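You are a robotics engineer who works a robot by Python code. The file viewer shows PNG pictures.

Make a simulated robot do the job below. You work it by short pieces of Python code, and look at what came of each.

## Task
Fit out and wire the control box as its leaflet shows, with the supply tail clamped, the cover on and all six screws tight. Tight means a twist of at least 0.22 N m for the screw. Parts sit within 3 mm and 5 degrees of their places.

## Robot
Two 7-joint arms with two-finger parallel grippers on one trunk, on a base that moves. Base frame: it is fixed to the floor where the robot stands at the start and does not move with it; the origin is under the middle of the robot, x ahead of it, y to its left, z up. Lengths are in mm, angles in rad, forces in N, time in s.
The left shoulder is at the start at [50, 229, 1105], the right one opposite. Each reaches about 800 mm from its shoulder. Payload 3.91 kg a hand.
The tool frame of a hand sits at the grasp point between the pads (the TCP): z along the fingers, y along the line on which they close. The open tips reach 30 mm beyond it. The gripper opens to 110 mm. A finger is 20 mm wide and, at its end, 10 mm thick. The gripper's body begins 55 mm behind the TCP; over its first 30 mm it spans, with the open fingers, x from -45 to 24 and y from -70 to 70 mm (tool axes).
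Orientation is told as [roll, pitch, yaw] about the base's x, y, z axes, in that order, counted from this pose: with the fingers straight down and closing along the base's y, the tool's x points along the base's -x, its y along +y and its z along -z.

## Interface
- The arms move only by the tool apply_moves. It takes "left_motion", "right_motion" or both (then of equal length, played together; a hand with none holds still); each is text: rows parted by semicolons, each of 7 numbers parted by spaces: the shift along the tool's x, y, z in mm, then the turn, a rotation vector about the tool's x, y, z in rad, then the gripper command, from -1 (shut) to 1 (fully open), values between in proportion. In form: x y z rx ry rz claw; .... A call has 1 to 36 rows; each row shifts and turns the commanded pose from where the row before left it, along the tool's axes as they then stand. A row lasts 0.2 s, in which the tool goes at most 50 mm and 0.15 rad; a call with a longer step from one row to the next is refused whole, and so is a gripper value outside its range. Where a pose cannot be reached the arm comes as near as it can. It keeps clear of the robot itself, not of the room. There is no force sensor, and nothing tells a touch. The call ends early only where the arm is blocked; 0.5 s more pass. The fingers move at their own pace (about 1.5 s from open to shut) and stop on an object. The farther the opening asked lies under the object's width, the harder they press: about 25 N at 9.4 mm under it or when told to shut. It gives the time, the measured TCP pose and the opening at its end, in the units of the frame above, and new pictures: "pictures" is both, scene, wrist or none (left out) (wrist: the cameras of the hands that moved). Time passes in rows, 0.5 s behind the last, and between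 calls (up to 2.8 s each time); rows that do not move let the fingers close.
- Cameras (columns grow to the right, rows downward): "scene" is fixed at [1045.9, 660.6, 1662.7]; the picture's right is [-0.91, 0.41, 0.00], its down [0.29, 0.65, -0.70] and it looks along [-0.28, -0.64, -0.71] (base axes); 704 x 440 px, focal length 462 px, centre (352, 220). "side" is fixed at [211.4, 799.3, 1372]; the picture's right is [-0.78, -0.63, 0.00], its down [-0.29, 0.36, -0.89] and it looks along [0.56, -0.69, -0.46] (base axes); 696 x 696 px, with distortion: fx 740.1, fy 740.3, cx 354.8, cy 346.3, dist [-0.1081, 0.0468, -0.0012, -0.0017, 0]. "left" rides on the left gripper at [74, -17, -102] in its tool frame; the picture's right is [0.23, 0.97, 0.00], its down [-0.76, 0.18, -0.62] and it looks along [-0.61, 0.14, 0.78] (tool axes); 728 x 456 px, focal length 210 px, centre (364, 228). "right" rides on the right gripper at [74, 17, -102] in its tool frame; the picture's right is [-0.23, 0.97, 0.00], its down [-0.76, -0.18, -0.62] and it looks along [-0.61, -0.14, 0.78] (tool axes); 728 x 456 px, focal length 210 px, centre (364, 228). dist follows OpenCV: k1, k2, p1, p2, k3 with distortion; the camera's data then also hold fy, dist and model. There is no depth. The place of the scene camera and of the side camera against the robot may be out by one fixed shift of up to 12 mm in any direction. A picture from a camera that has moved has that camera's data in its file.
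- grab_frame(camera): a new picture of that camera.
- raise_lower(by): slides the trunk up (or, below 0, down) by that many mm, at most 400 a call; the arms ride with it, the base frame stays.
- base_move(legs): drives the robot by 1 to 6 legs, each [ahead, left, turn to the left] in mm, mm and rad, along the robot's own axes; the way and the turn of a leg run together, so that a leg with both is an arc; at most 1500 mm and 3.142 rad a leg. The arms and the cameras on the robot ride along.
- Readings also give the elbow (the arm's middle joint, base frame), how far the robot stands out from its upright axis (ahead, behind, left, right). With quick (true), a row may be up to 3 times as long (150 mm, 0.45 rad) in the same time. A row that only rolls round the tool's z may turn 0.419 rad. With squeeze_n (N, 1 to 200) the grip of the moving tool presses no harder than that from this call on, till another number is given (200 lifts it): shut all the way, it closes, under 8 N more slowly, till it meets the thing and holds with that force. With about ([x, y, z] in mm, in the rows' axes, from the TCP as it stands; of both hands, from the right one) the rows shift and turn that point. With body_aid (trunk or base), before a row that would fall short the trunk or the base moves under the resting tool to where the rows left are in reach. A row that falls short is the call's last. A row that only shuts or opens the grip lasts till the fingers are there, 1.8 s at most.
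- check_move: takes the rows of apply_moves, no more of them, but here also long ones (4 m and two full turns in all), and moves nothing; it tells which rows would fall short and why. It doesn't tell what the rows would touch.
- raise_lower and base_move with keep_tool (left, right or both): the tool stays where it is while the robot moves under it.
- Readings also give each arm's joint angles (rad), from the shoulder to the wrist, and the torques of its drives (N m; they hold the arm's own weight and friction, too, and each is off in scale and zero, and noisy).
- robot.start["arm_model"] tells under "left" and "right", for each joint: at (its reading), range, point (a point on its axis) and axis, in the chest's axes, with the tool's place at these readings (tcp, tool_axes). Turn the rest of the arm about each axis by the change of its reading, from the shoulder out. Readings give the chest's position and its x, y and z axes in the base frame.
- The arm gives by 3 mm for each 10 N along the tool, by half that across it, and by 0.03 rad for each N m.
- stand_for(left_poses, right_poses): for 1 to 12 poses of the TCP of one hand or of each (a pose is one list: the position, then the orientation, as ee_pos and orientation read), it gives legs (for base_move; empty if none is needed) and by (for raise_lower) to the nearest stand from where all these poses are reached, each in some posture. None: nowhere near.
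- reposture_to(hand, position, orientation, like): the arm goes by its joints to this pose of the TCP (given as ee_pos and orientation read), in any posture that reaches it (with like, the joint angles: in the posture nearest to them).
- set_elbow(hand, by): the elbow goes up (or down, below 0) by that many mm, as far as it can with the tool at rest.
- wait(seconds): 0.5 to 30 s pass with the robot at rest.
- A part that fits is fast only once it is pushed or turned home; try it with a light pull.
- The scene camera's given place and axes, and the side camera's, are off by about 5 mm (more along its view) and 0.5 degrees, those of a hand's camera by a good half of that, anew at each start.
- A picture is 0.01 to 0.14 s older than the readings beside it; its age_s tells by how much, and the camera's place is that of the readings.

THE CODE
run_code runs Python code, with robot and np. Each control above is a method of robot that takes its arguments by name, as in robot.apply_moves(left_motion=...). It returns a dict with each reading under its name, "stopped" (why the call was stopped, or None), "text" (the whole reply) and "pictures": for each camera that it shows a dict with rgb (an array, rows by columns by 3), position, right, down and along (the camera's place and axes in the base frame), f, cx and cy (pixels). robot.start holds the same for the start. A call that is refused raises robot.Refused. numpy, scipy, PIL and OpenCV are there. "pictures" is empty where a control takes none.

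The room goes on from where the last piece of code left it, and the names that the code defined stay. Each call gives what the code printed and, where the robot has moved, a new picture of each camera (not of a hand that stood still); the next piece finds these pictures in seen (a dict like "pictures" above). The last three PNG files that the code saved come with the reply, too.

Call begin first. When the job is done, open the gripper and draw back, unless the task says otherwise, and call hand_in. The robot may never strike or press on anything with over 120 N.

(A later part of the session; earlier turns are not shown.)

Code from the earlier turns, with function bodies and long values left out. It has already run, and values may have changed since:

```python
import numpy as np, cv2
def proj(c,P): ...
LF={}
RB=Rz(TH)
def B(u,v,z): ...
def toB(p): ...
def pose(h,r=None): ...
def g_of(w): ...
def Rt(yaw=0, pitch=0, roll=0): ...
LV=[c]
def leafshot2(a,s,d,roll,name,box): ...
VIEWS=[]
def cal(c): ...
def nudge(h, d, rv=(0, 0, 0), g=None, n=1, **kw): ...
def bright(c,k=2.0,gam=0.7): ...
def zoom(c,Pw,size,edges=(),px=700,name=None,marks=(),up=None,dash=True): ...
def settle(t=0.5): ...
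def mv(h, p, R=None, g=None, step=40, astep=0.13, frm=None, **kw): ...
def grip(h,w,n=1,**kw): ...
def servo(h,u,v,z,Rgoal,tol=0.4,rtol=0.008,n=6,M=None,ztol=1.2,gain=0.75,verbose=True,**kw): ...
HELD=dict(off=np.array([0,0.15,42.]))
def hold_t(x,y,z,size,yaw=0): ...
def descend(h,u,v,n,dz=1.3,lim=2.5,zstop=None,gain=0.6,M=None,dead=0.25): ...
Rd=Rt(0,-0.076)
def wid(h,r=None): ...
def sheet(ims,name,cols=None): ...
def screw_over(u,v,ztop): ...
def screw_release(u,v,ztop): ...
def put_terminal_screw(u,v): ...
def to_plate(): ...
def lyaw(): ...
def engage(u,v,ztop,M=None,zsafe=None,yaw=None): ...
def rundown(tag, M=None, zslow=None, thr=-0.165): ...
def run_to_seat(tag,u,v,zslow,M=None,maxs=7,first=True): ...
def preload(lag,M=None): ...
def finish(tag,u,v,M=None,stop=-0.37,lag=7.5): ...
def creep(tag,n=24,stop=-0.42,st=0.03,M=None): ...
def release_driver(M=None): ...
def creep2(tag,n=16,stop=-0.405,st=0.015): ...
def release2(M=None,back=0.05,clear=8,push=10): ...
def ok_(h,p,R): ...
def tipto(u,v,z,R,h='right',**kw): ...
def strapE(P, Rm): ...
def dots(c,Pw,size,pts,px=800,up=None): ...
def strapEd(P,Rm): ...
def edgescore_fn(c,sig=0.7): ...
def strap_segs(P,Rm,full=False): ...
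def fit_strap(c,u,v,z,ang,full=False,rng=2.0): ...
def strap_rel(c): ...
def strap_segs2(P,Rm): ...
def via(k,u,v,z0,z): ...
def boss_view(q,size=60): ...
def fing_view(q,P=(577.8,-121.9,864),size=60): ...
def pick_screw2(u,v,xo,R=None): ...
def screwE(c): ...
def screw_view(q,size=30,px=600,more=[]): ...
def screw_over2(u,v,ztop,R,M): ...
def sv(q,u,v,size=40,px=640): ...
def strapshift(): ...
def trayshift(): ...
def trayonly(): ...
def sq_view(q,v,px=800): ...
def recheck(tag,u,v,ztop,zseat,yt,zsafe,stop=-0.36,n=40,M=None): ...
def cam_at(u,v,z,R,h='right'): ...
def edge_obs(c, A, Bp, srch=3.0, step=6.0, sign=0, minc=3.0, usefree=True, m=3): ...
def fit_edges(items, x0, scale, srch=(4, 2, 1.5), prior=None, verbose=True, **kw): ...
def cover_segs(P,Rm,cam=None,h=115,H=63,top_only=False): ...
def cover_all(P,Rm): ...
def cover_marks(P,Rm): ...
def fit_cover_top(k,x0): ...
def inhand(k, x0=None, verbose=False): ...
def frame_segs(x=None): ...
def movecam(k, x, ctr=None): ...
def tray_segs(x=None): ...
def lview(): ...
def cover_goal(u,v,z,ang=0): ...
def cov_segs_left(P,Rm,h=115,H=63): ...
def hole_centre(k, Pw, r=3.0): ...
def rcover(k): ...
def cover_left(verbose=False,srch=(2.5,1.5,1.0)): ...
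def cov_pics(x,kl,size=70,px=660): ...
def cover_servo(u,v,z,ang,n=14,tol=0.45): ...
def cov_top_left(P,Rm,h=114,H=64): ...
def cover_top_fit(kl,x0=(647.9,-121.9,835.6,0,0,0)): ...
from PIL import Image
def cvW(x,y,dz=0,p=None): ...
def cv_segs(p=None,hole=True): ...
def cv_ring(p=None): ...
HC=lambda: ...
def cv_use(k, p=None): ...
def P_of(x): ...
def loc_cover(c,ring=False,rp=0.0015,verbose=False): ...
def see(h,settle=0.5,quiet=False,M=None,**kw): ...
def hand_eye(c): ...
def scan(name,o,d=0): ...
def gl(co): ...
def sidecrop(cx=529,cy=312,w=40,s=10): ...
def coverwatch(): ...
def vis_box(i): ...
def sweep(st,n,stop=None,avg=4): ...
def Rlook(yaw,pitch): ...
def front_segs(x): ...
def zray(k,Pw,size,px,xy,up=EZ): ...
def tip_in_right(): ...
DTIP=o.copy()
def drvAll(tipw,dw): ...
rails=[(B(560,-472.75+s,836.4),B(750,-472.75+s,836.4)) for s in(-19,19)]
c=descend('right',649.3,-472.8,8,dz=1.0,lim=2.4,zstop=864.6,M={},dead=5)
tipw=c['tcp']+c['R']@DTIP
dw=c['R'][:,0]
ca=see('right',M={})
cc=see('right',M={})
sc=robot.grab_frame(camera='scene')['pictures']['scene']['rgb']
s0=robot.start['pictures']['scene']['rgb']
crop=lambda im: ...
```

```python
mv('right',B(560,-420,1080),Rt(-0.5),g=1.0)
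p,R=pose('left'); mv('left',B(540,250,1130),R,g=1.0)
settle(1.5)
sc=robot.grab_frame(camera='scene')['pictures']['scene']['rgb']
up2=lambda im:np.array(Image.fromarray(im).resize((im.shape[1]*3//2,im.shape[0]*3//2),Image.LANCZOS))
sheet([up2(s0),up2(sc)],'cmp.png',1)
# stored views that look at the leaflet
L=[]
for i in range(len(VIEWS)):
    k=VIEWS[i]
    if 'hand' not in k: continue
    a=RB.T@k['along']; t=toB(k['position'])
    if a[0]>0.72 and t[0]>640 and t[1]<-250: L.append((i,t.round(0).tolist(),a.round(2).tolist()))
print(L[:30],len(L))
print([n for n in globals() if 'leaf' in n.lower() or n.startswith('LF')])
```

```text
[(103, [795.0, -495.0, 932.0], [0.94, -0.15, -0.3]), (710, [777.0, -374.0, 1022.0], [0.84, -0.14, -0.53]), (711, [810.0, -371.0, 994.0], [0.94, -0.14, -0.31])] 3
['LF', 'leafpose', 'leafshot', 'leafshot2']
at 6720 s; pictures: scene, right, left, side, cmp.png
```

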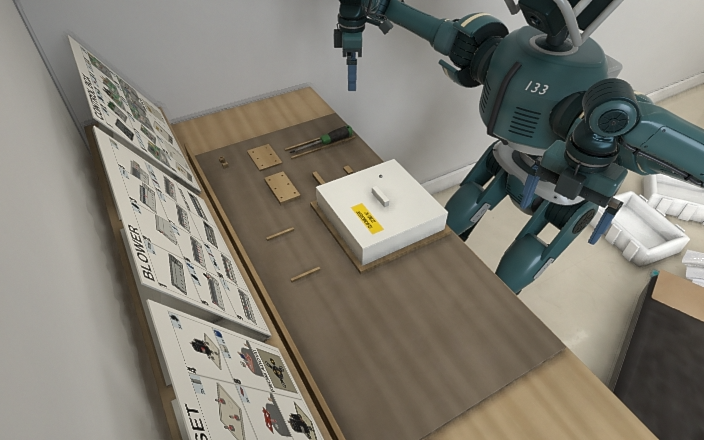

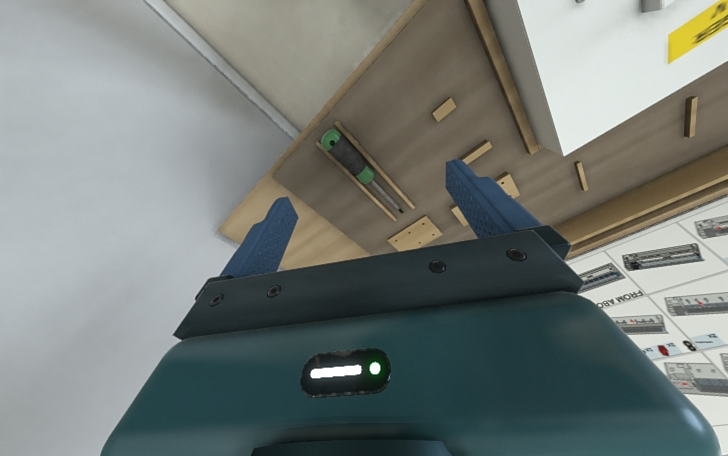

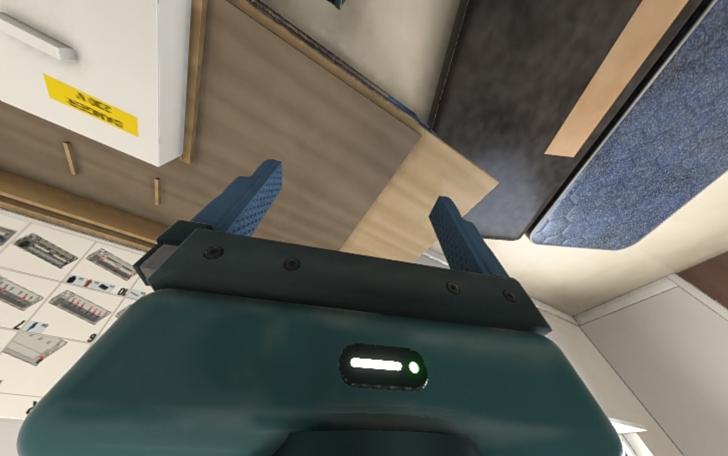

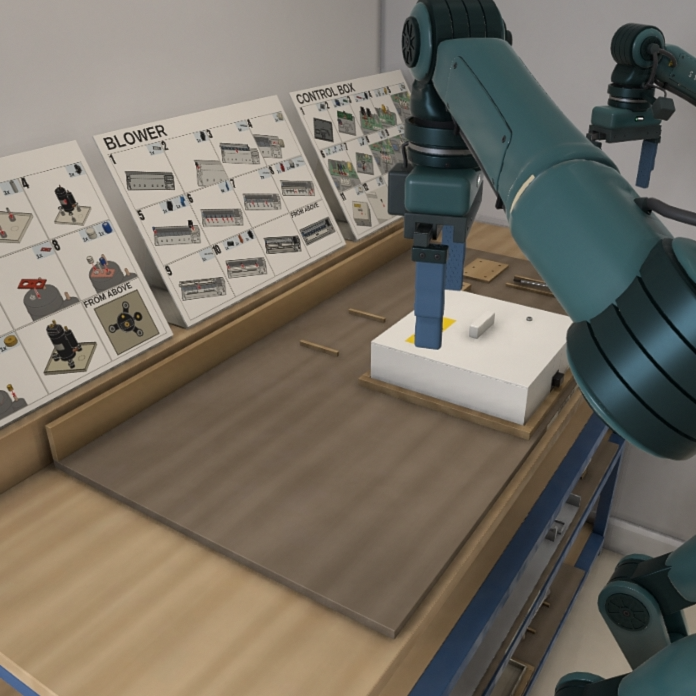

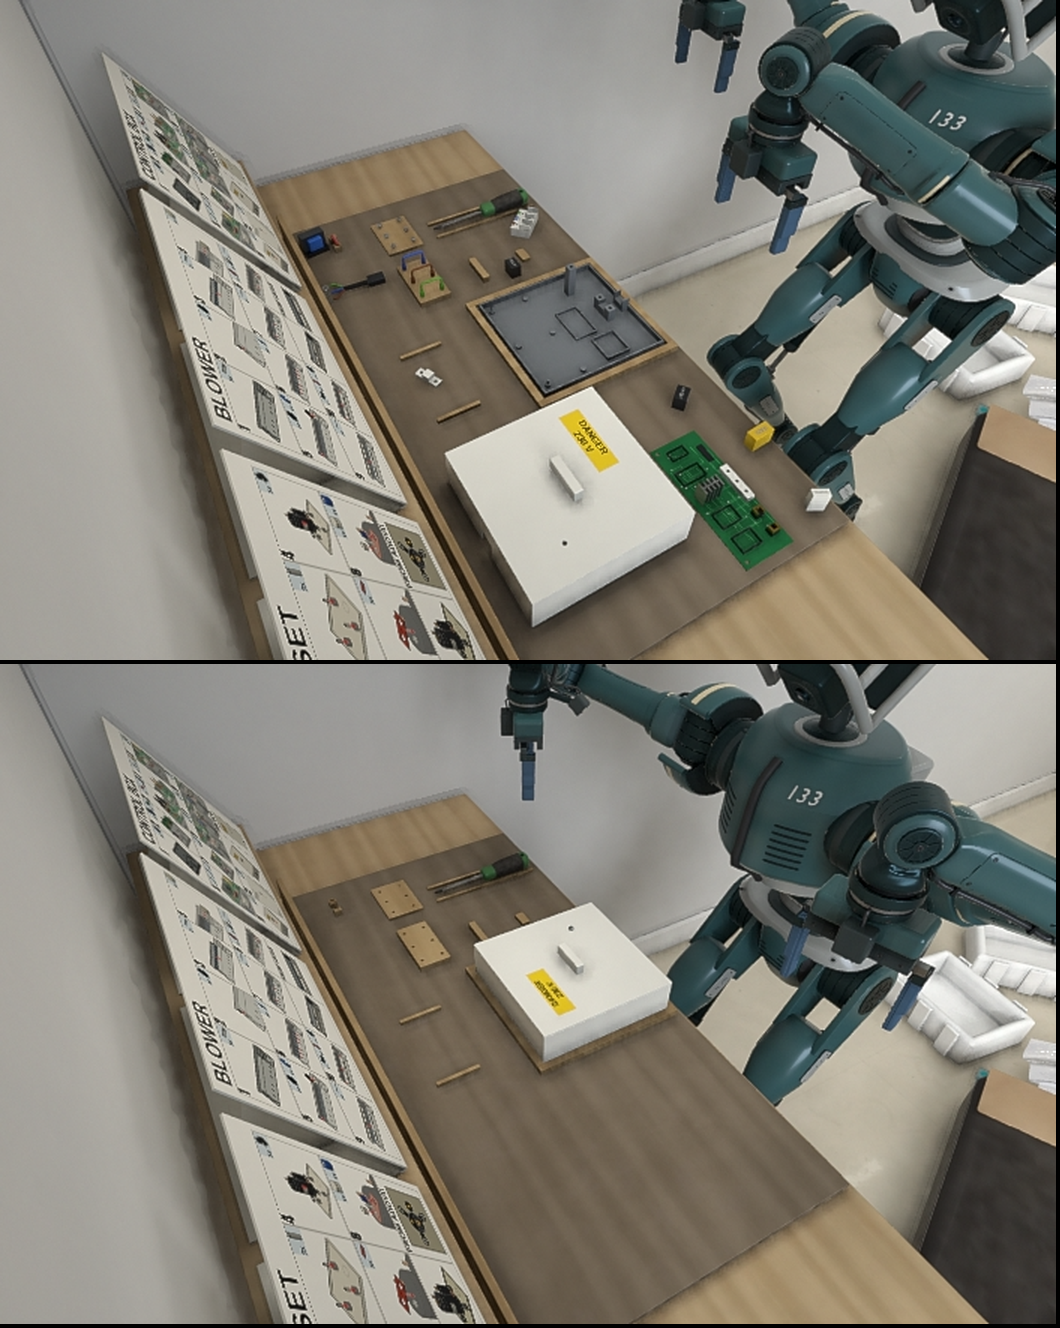

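```python
def rot180(im): return im[::-1,::-1].copy()
ims=[np.array(Image.fromarray(rot180(VIEWS[i]['rgb'][:300])).resize((1820,750),Image.LANCZOS)) for i in (103,711)]
sheet(ims,'leaf.png',1)
best=[]
for i in range(2800,2983):
    k=cal(i); t=toB(k['position']); P=B(690,-122,850); uv=proj(k,P)[0]
    if 60<uv[0]<670 and 30<uv[1]<170 and t[2]>1040: best.append((np.hypot(t[0]-690,t[1]+122),i))
best.sort(); print(best[:8])
sheet([zoom(bright(cal(i),1.2,0.85),B(648,-122,850),270,[],850) for _,i in best[:1]]+[zoom(bright(cal(2983),1.2,0.85),B(700,-122,860),230,[],850)],'open.png',2)
```

```text
[(47.37043925132905, 2967), (62.39601189524549, 2812), (62.86618981344171, 2963), (70.73390084231863, 2942), (71.0919207887263, 2944), (71.15552468137761, 2943), (71.17676302578003, 2937), (71.25643939110542, 2936)]
at 6720 s; pictures: leaf.png, open.png
```

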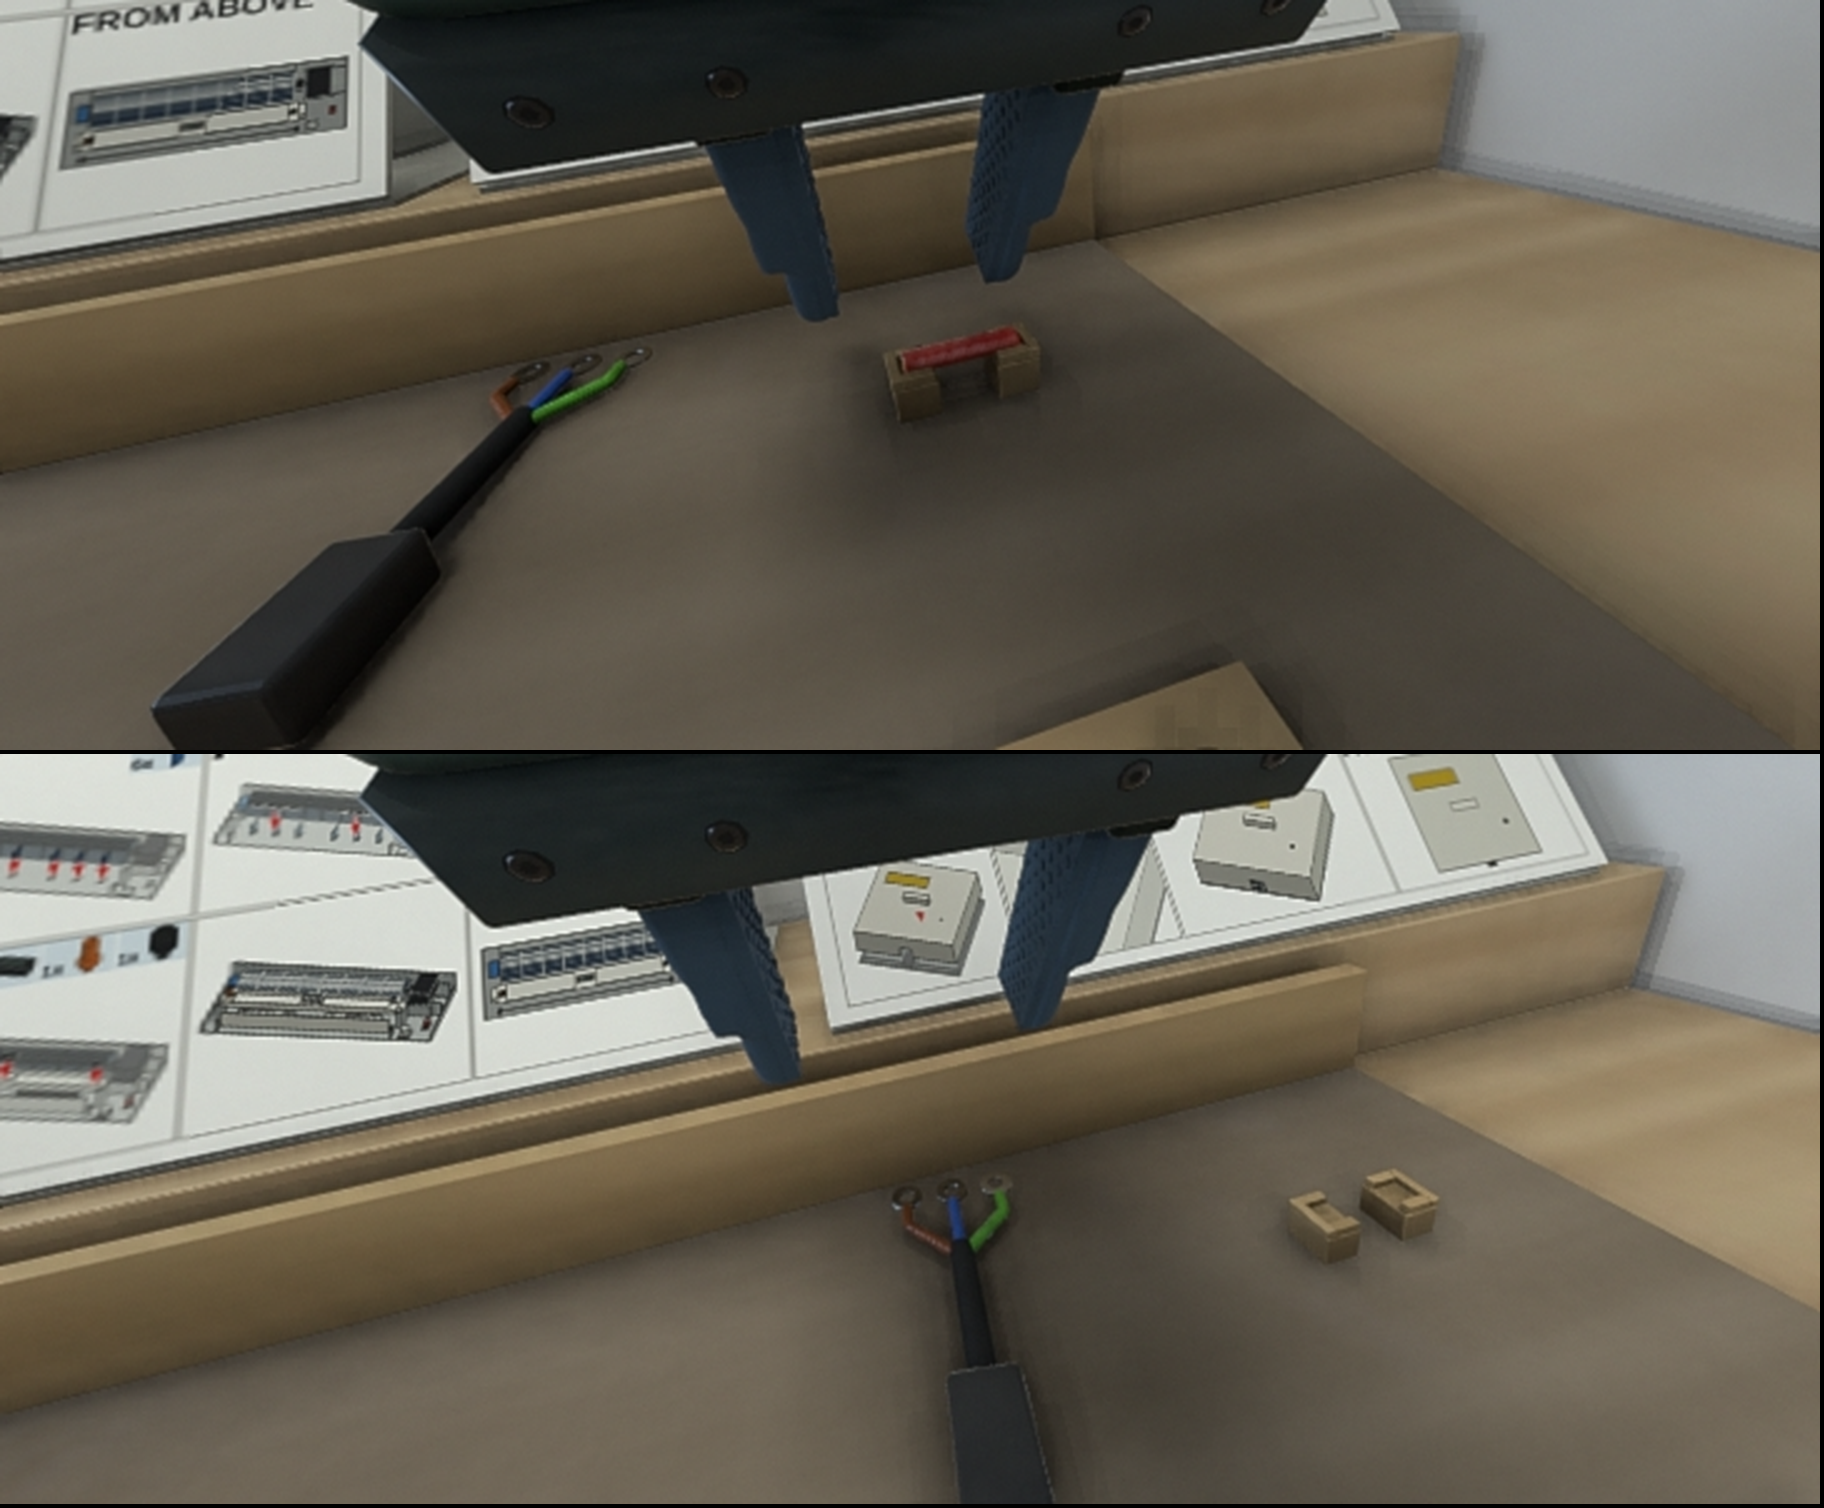

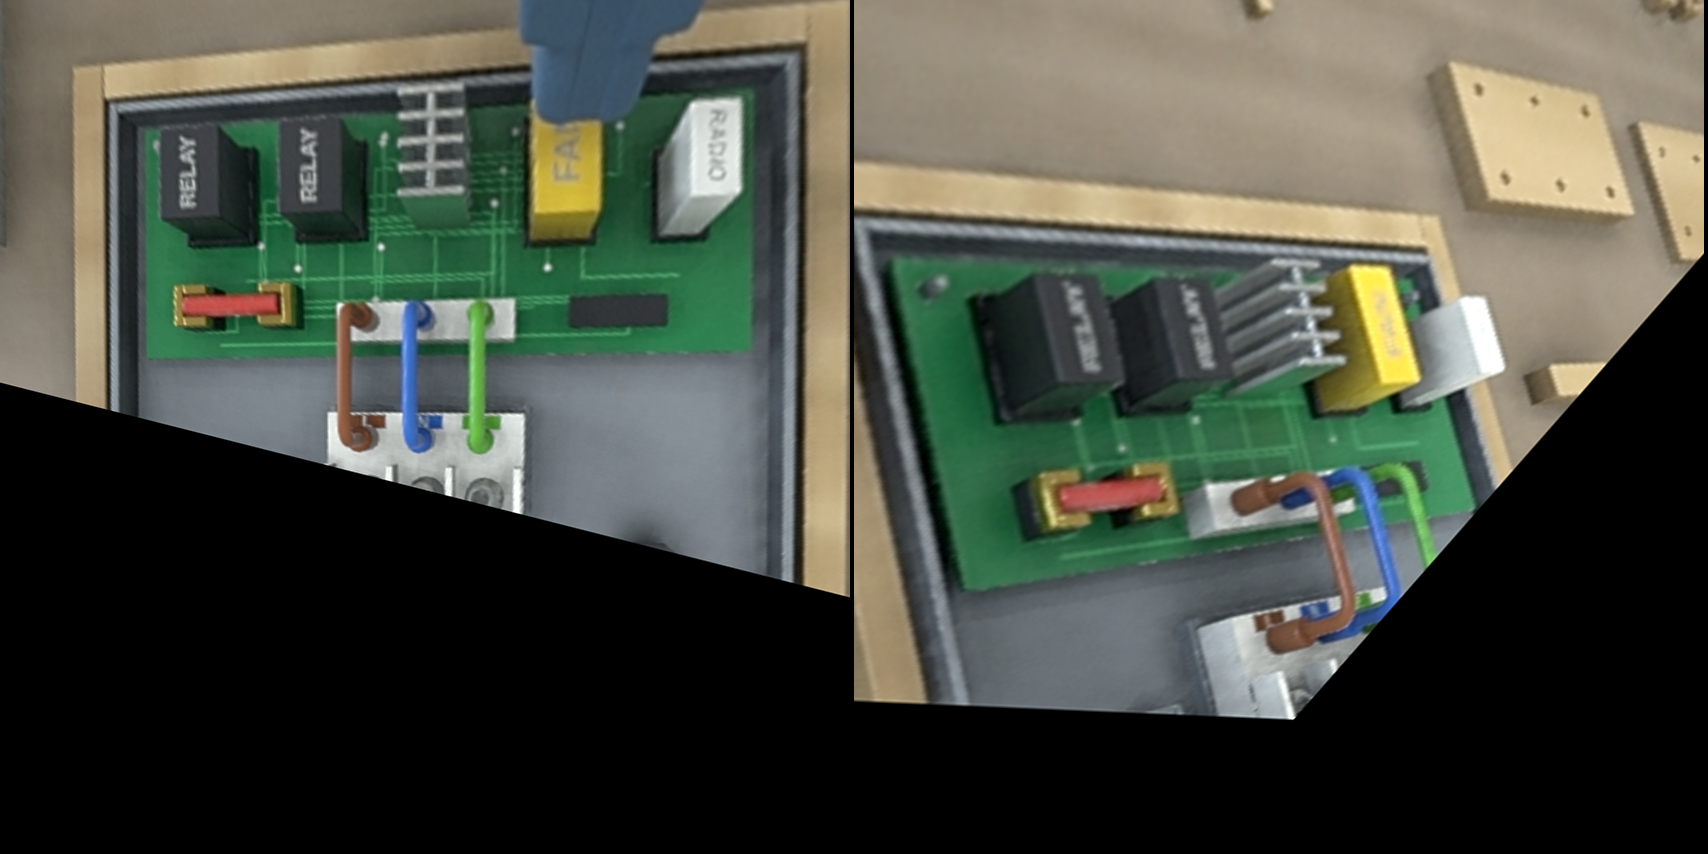

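```python
print(type(LF), (list(LF)[:20] if isinstance(LF,dict) else len(LF) if hasattr(LF,'__len__') else LF))
def desc(o):
    if isinstance(o,dict): return {k:(getattr(v,'shape',None) or type(v).__name__) for k,v in o.items()}
    return getattr(o,'shape',type(o))
try:
    it_=list(LF.items())[:12] if isinstance(LF,dict) else list(enumerate(LF))[:12]
    for k_,v_ in it_: print(k_,desc(v_))
except Exception as e: print(e)
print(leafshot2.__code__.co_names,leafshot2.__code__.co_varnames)
big=[(n,v.shape) for n,v in globals().items() if isinstance(v,np.ndarray) and v.ndim==3 and v.shape[0]>200]
print(big[:60])
cams=[(n,toB(v['position']).round(0).tolist(),(RB.T@v['along']).round(2).tolist()) for n,v in globals().items() if isinstance(v,dict) and 'rgb' in v and 'along' in v and (RB.T@v['along'])[0]>0.6 and toB(v['position'])[0]>780]
print(cams)
```

```text
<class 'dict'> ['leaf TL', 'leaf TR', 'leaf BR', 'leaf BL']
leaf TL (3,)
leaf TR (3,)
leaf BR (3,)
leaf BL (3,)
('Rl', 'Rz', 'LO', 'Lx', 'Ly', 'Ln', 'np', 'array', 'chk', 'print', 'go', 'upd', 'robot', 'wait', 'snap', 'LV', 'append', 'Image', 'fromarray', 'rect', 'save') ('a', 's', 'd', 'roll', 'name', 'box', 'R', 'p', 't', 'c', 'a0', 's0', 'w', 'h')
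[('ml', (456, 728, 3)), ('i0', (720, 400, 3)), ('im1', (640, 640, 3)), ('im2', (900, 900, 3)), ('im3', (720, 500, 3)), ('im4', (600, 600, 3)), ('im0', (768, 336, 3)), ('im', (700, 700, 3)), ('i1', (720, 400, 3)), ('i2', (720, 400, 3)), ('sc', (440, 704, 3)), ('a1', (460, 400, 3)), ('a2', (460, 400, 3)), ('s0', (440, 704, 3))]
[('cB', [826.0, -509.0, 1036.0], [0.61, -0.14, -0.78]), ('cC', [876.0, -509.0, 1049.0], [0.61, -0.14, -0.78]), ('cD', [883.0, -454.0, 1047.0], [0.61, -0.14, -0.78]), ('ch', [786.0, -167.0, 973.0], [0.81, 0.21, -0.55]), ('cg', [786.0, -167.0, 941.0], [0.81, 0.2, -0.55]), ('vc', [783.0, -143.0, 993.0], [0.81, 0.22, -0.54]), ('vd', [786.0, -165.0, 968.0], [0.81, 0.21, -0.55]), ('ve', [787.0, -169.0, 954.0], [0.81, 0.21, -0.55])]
at 6720 s; pictures: none, as the robot has not moved
```

```python
print(len(LV))
ims=[]
for k in LV[:12]:
    im=k['rgb'][:260,110:620]
    if (RB.T@np.array(k['down']))[2]>0: im=rot180(im)
    ims.append(np.array(Image.fromarray(im).resize((918,468),Image.LANCZOS)))
sheet(ims[:6],'leaf1.png',2)
if len(ims)>6: sheet(ims[6:],'leaf2.png',2)
```

```text
7
at 6720 s; pictures: leaf1.png, leaf2.png
```

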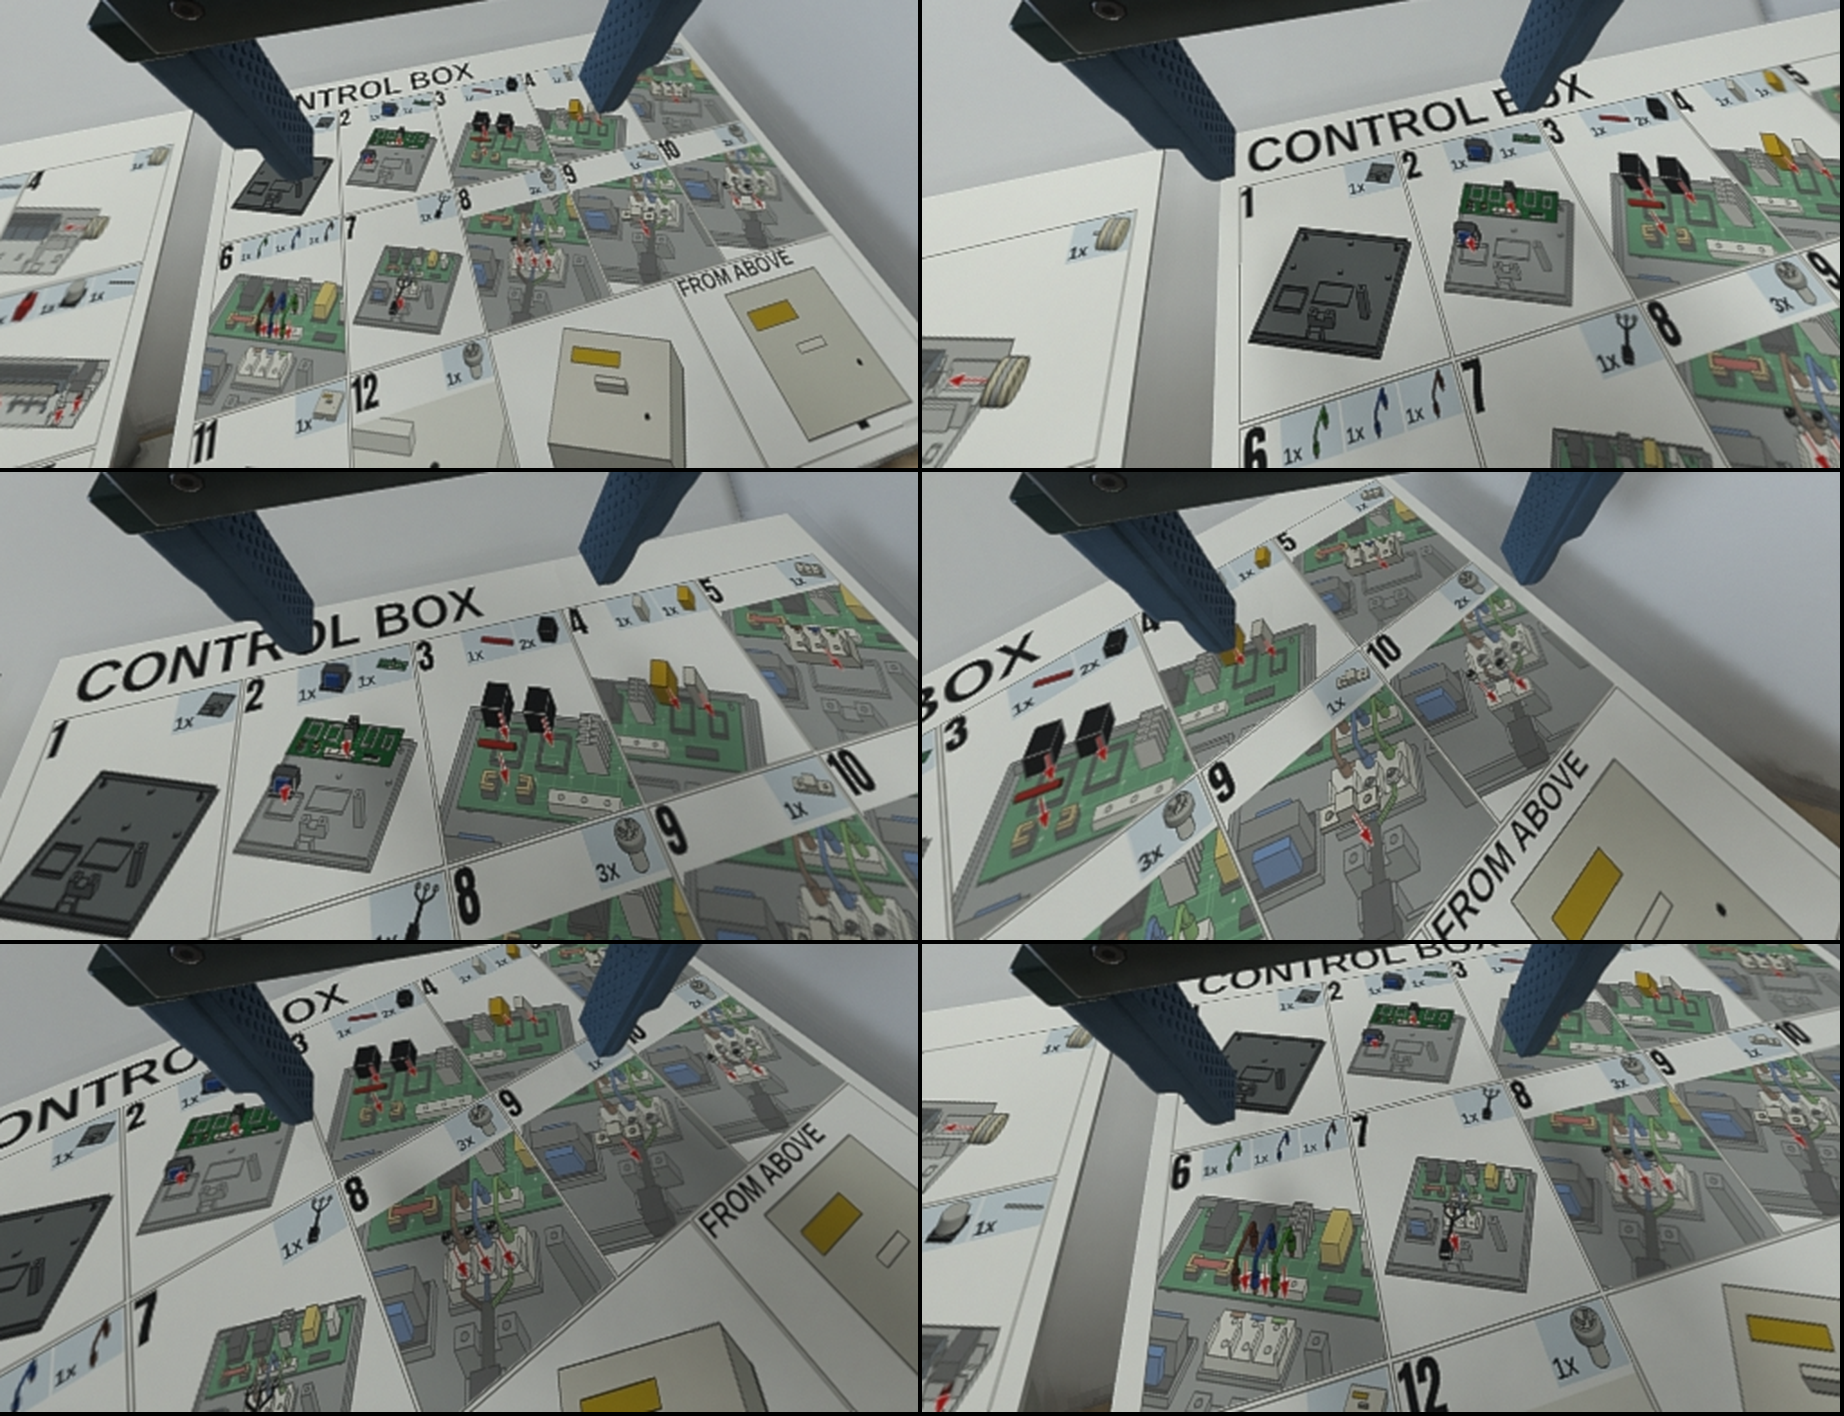

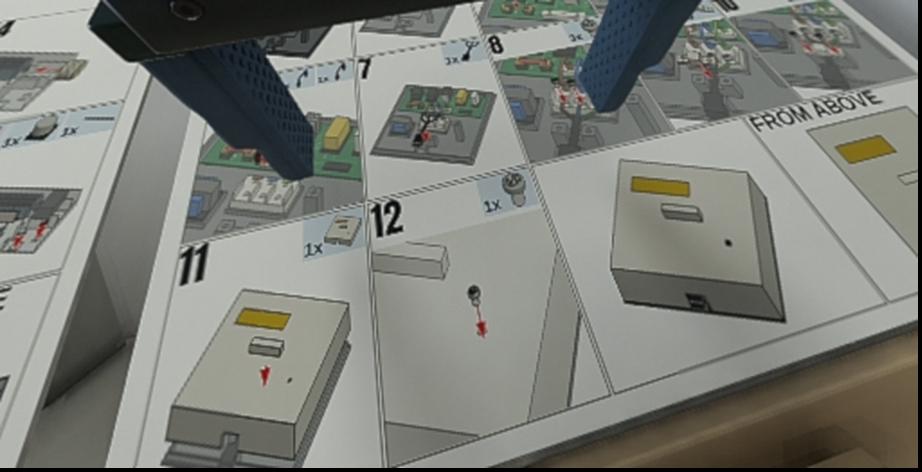

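Request:
hand_in()

```text
Handed in.
```

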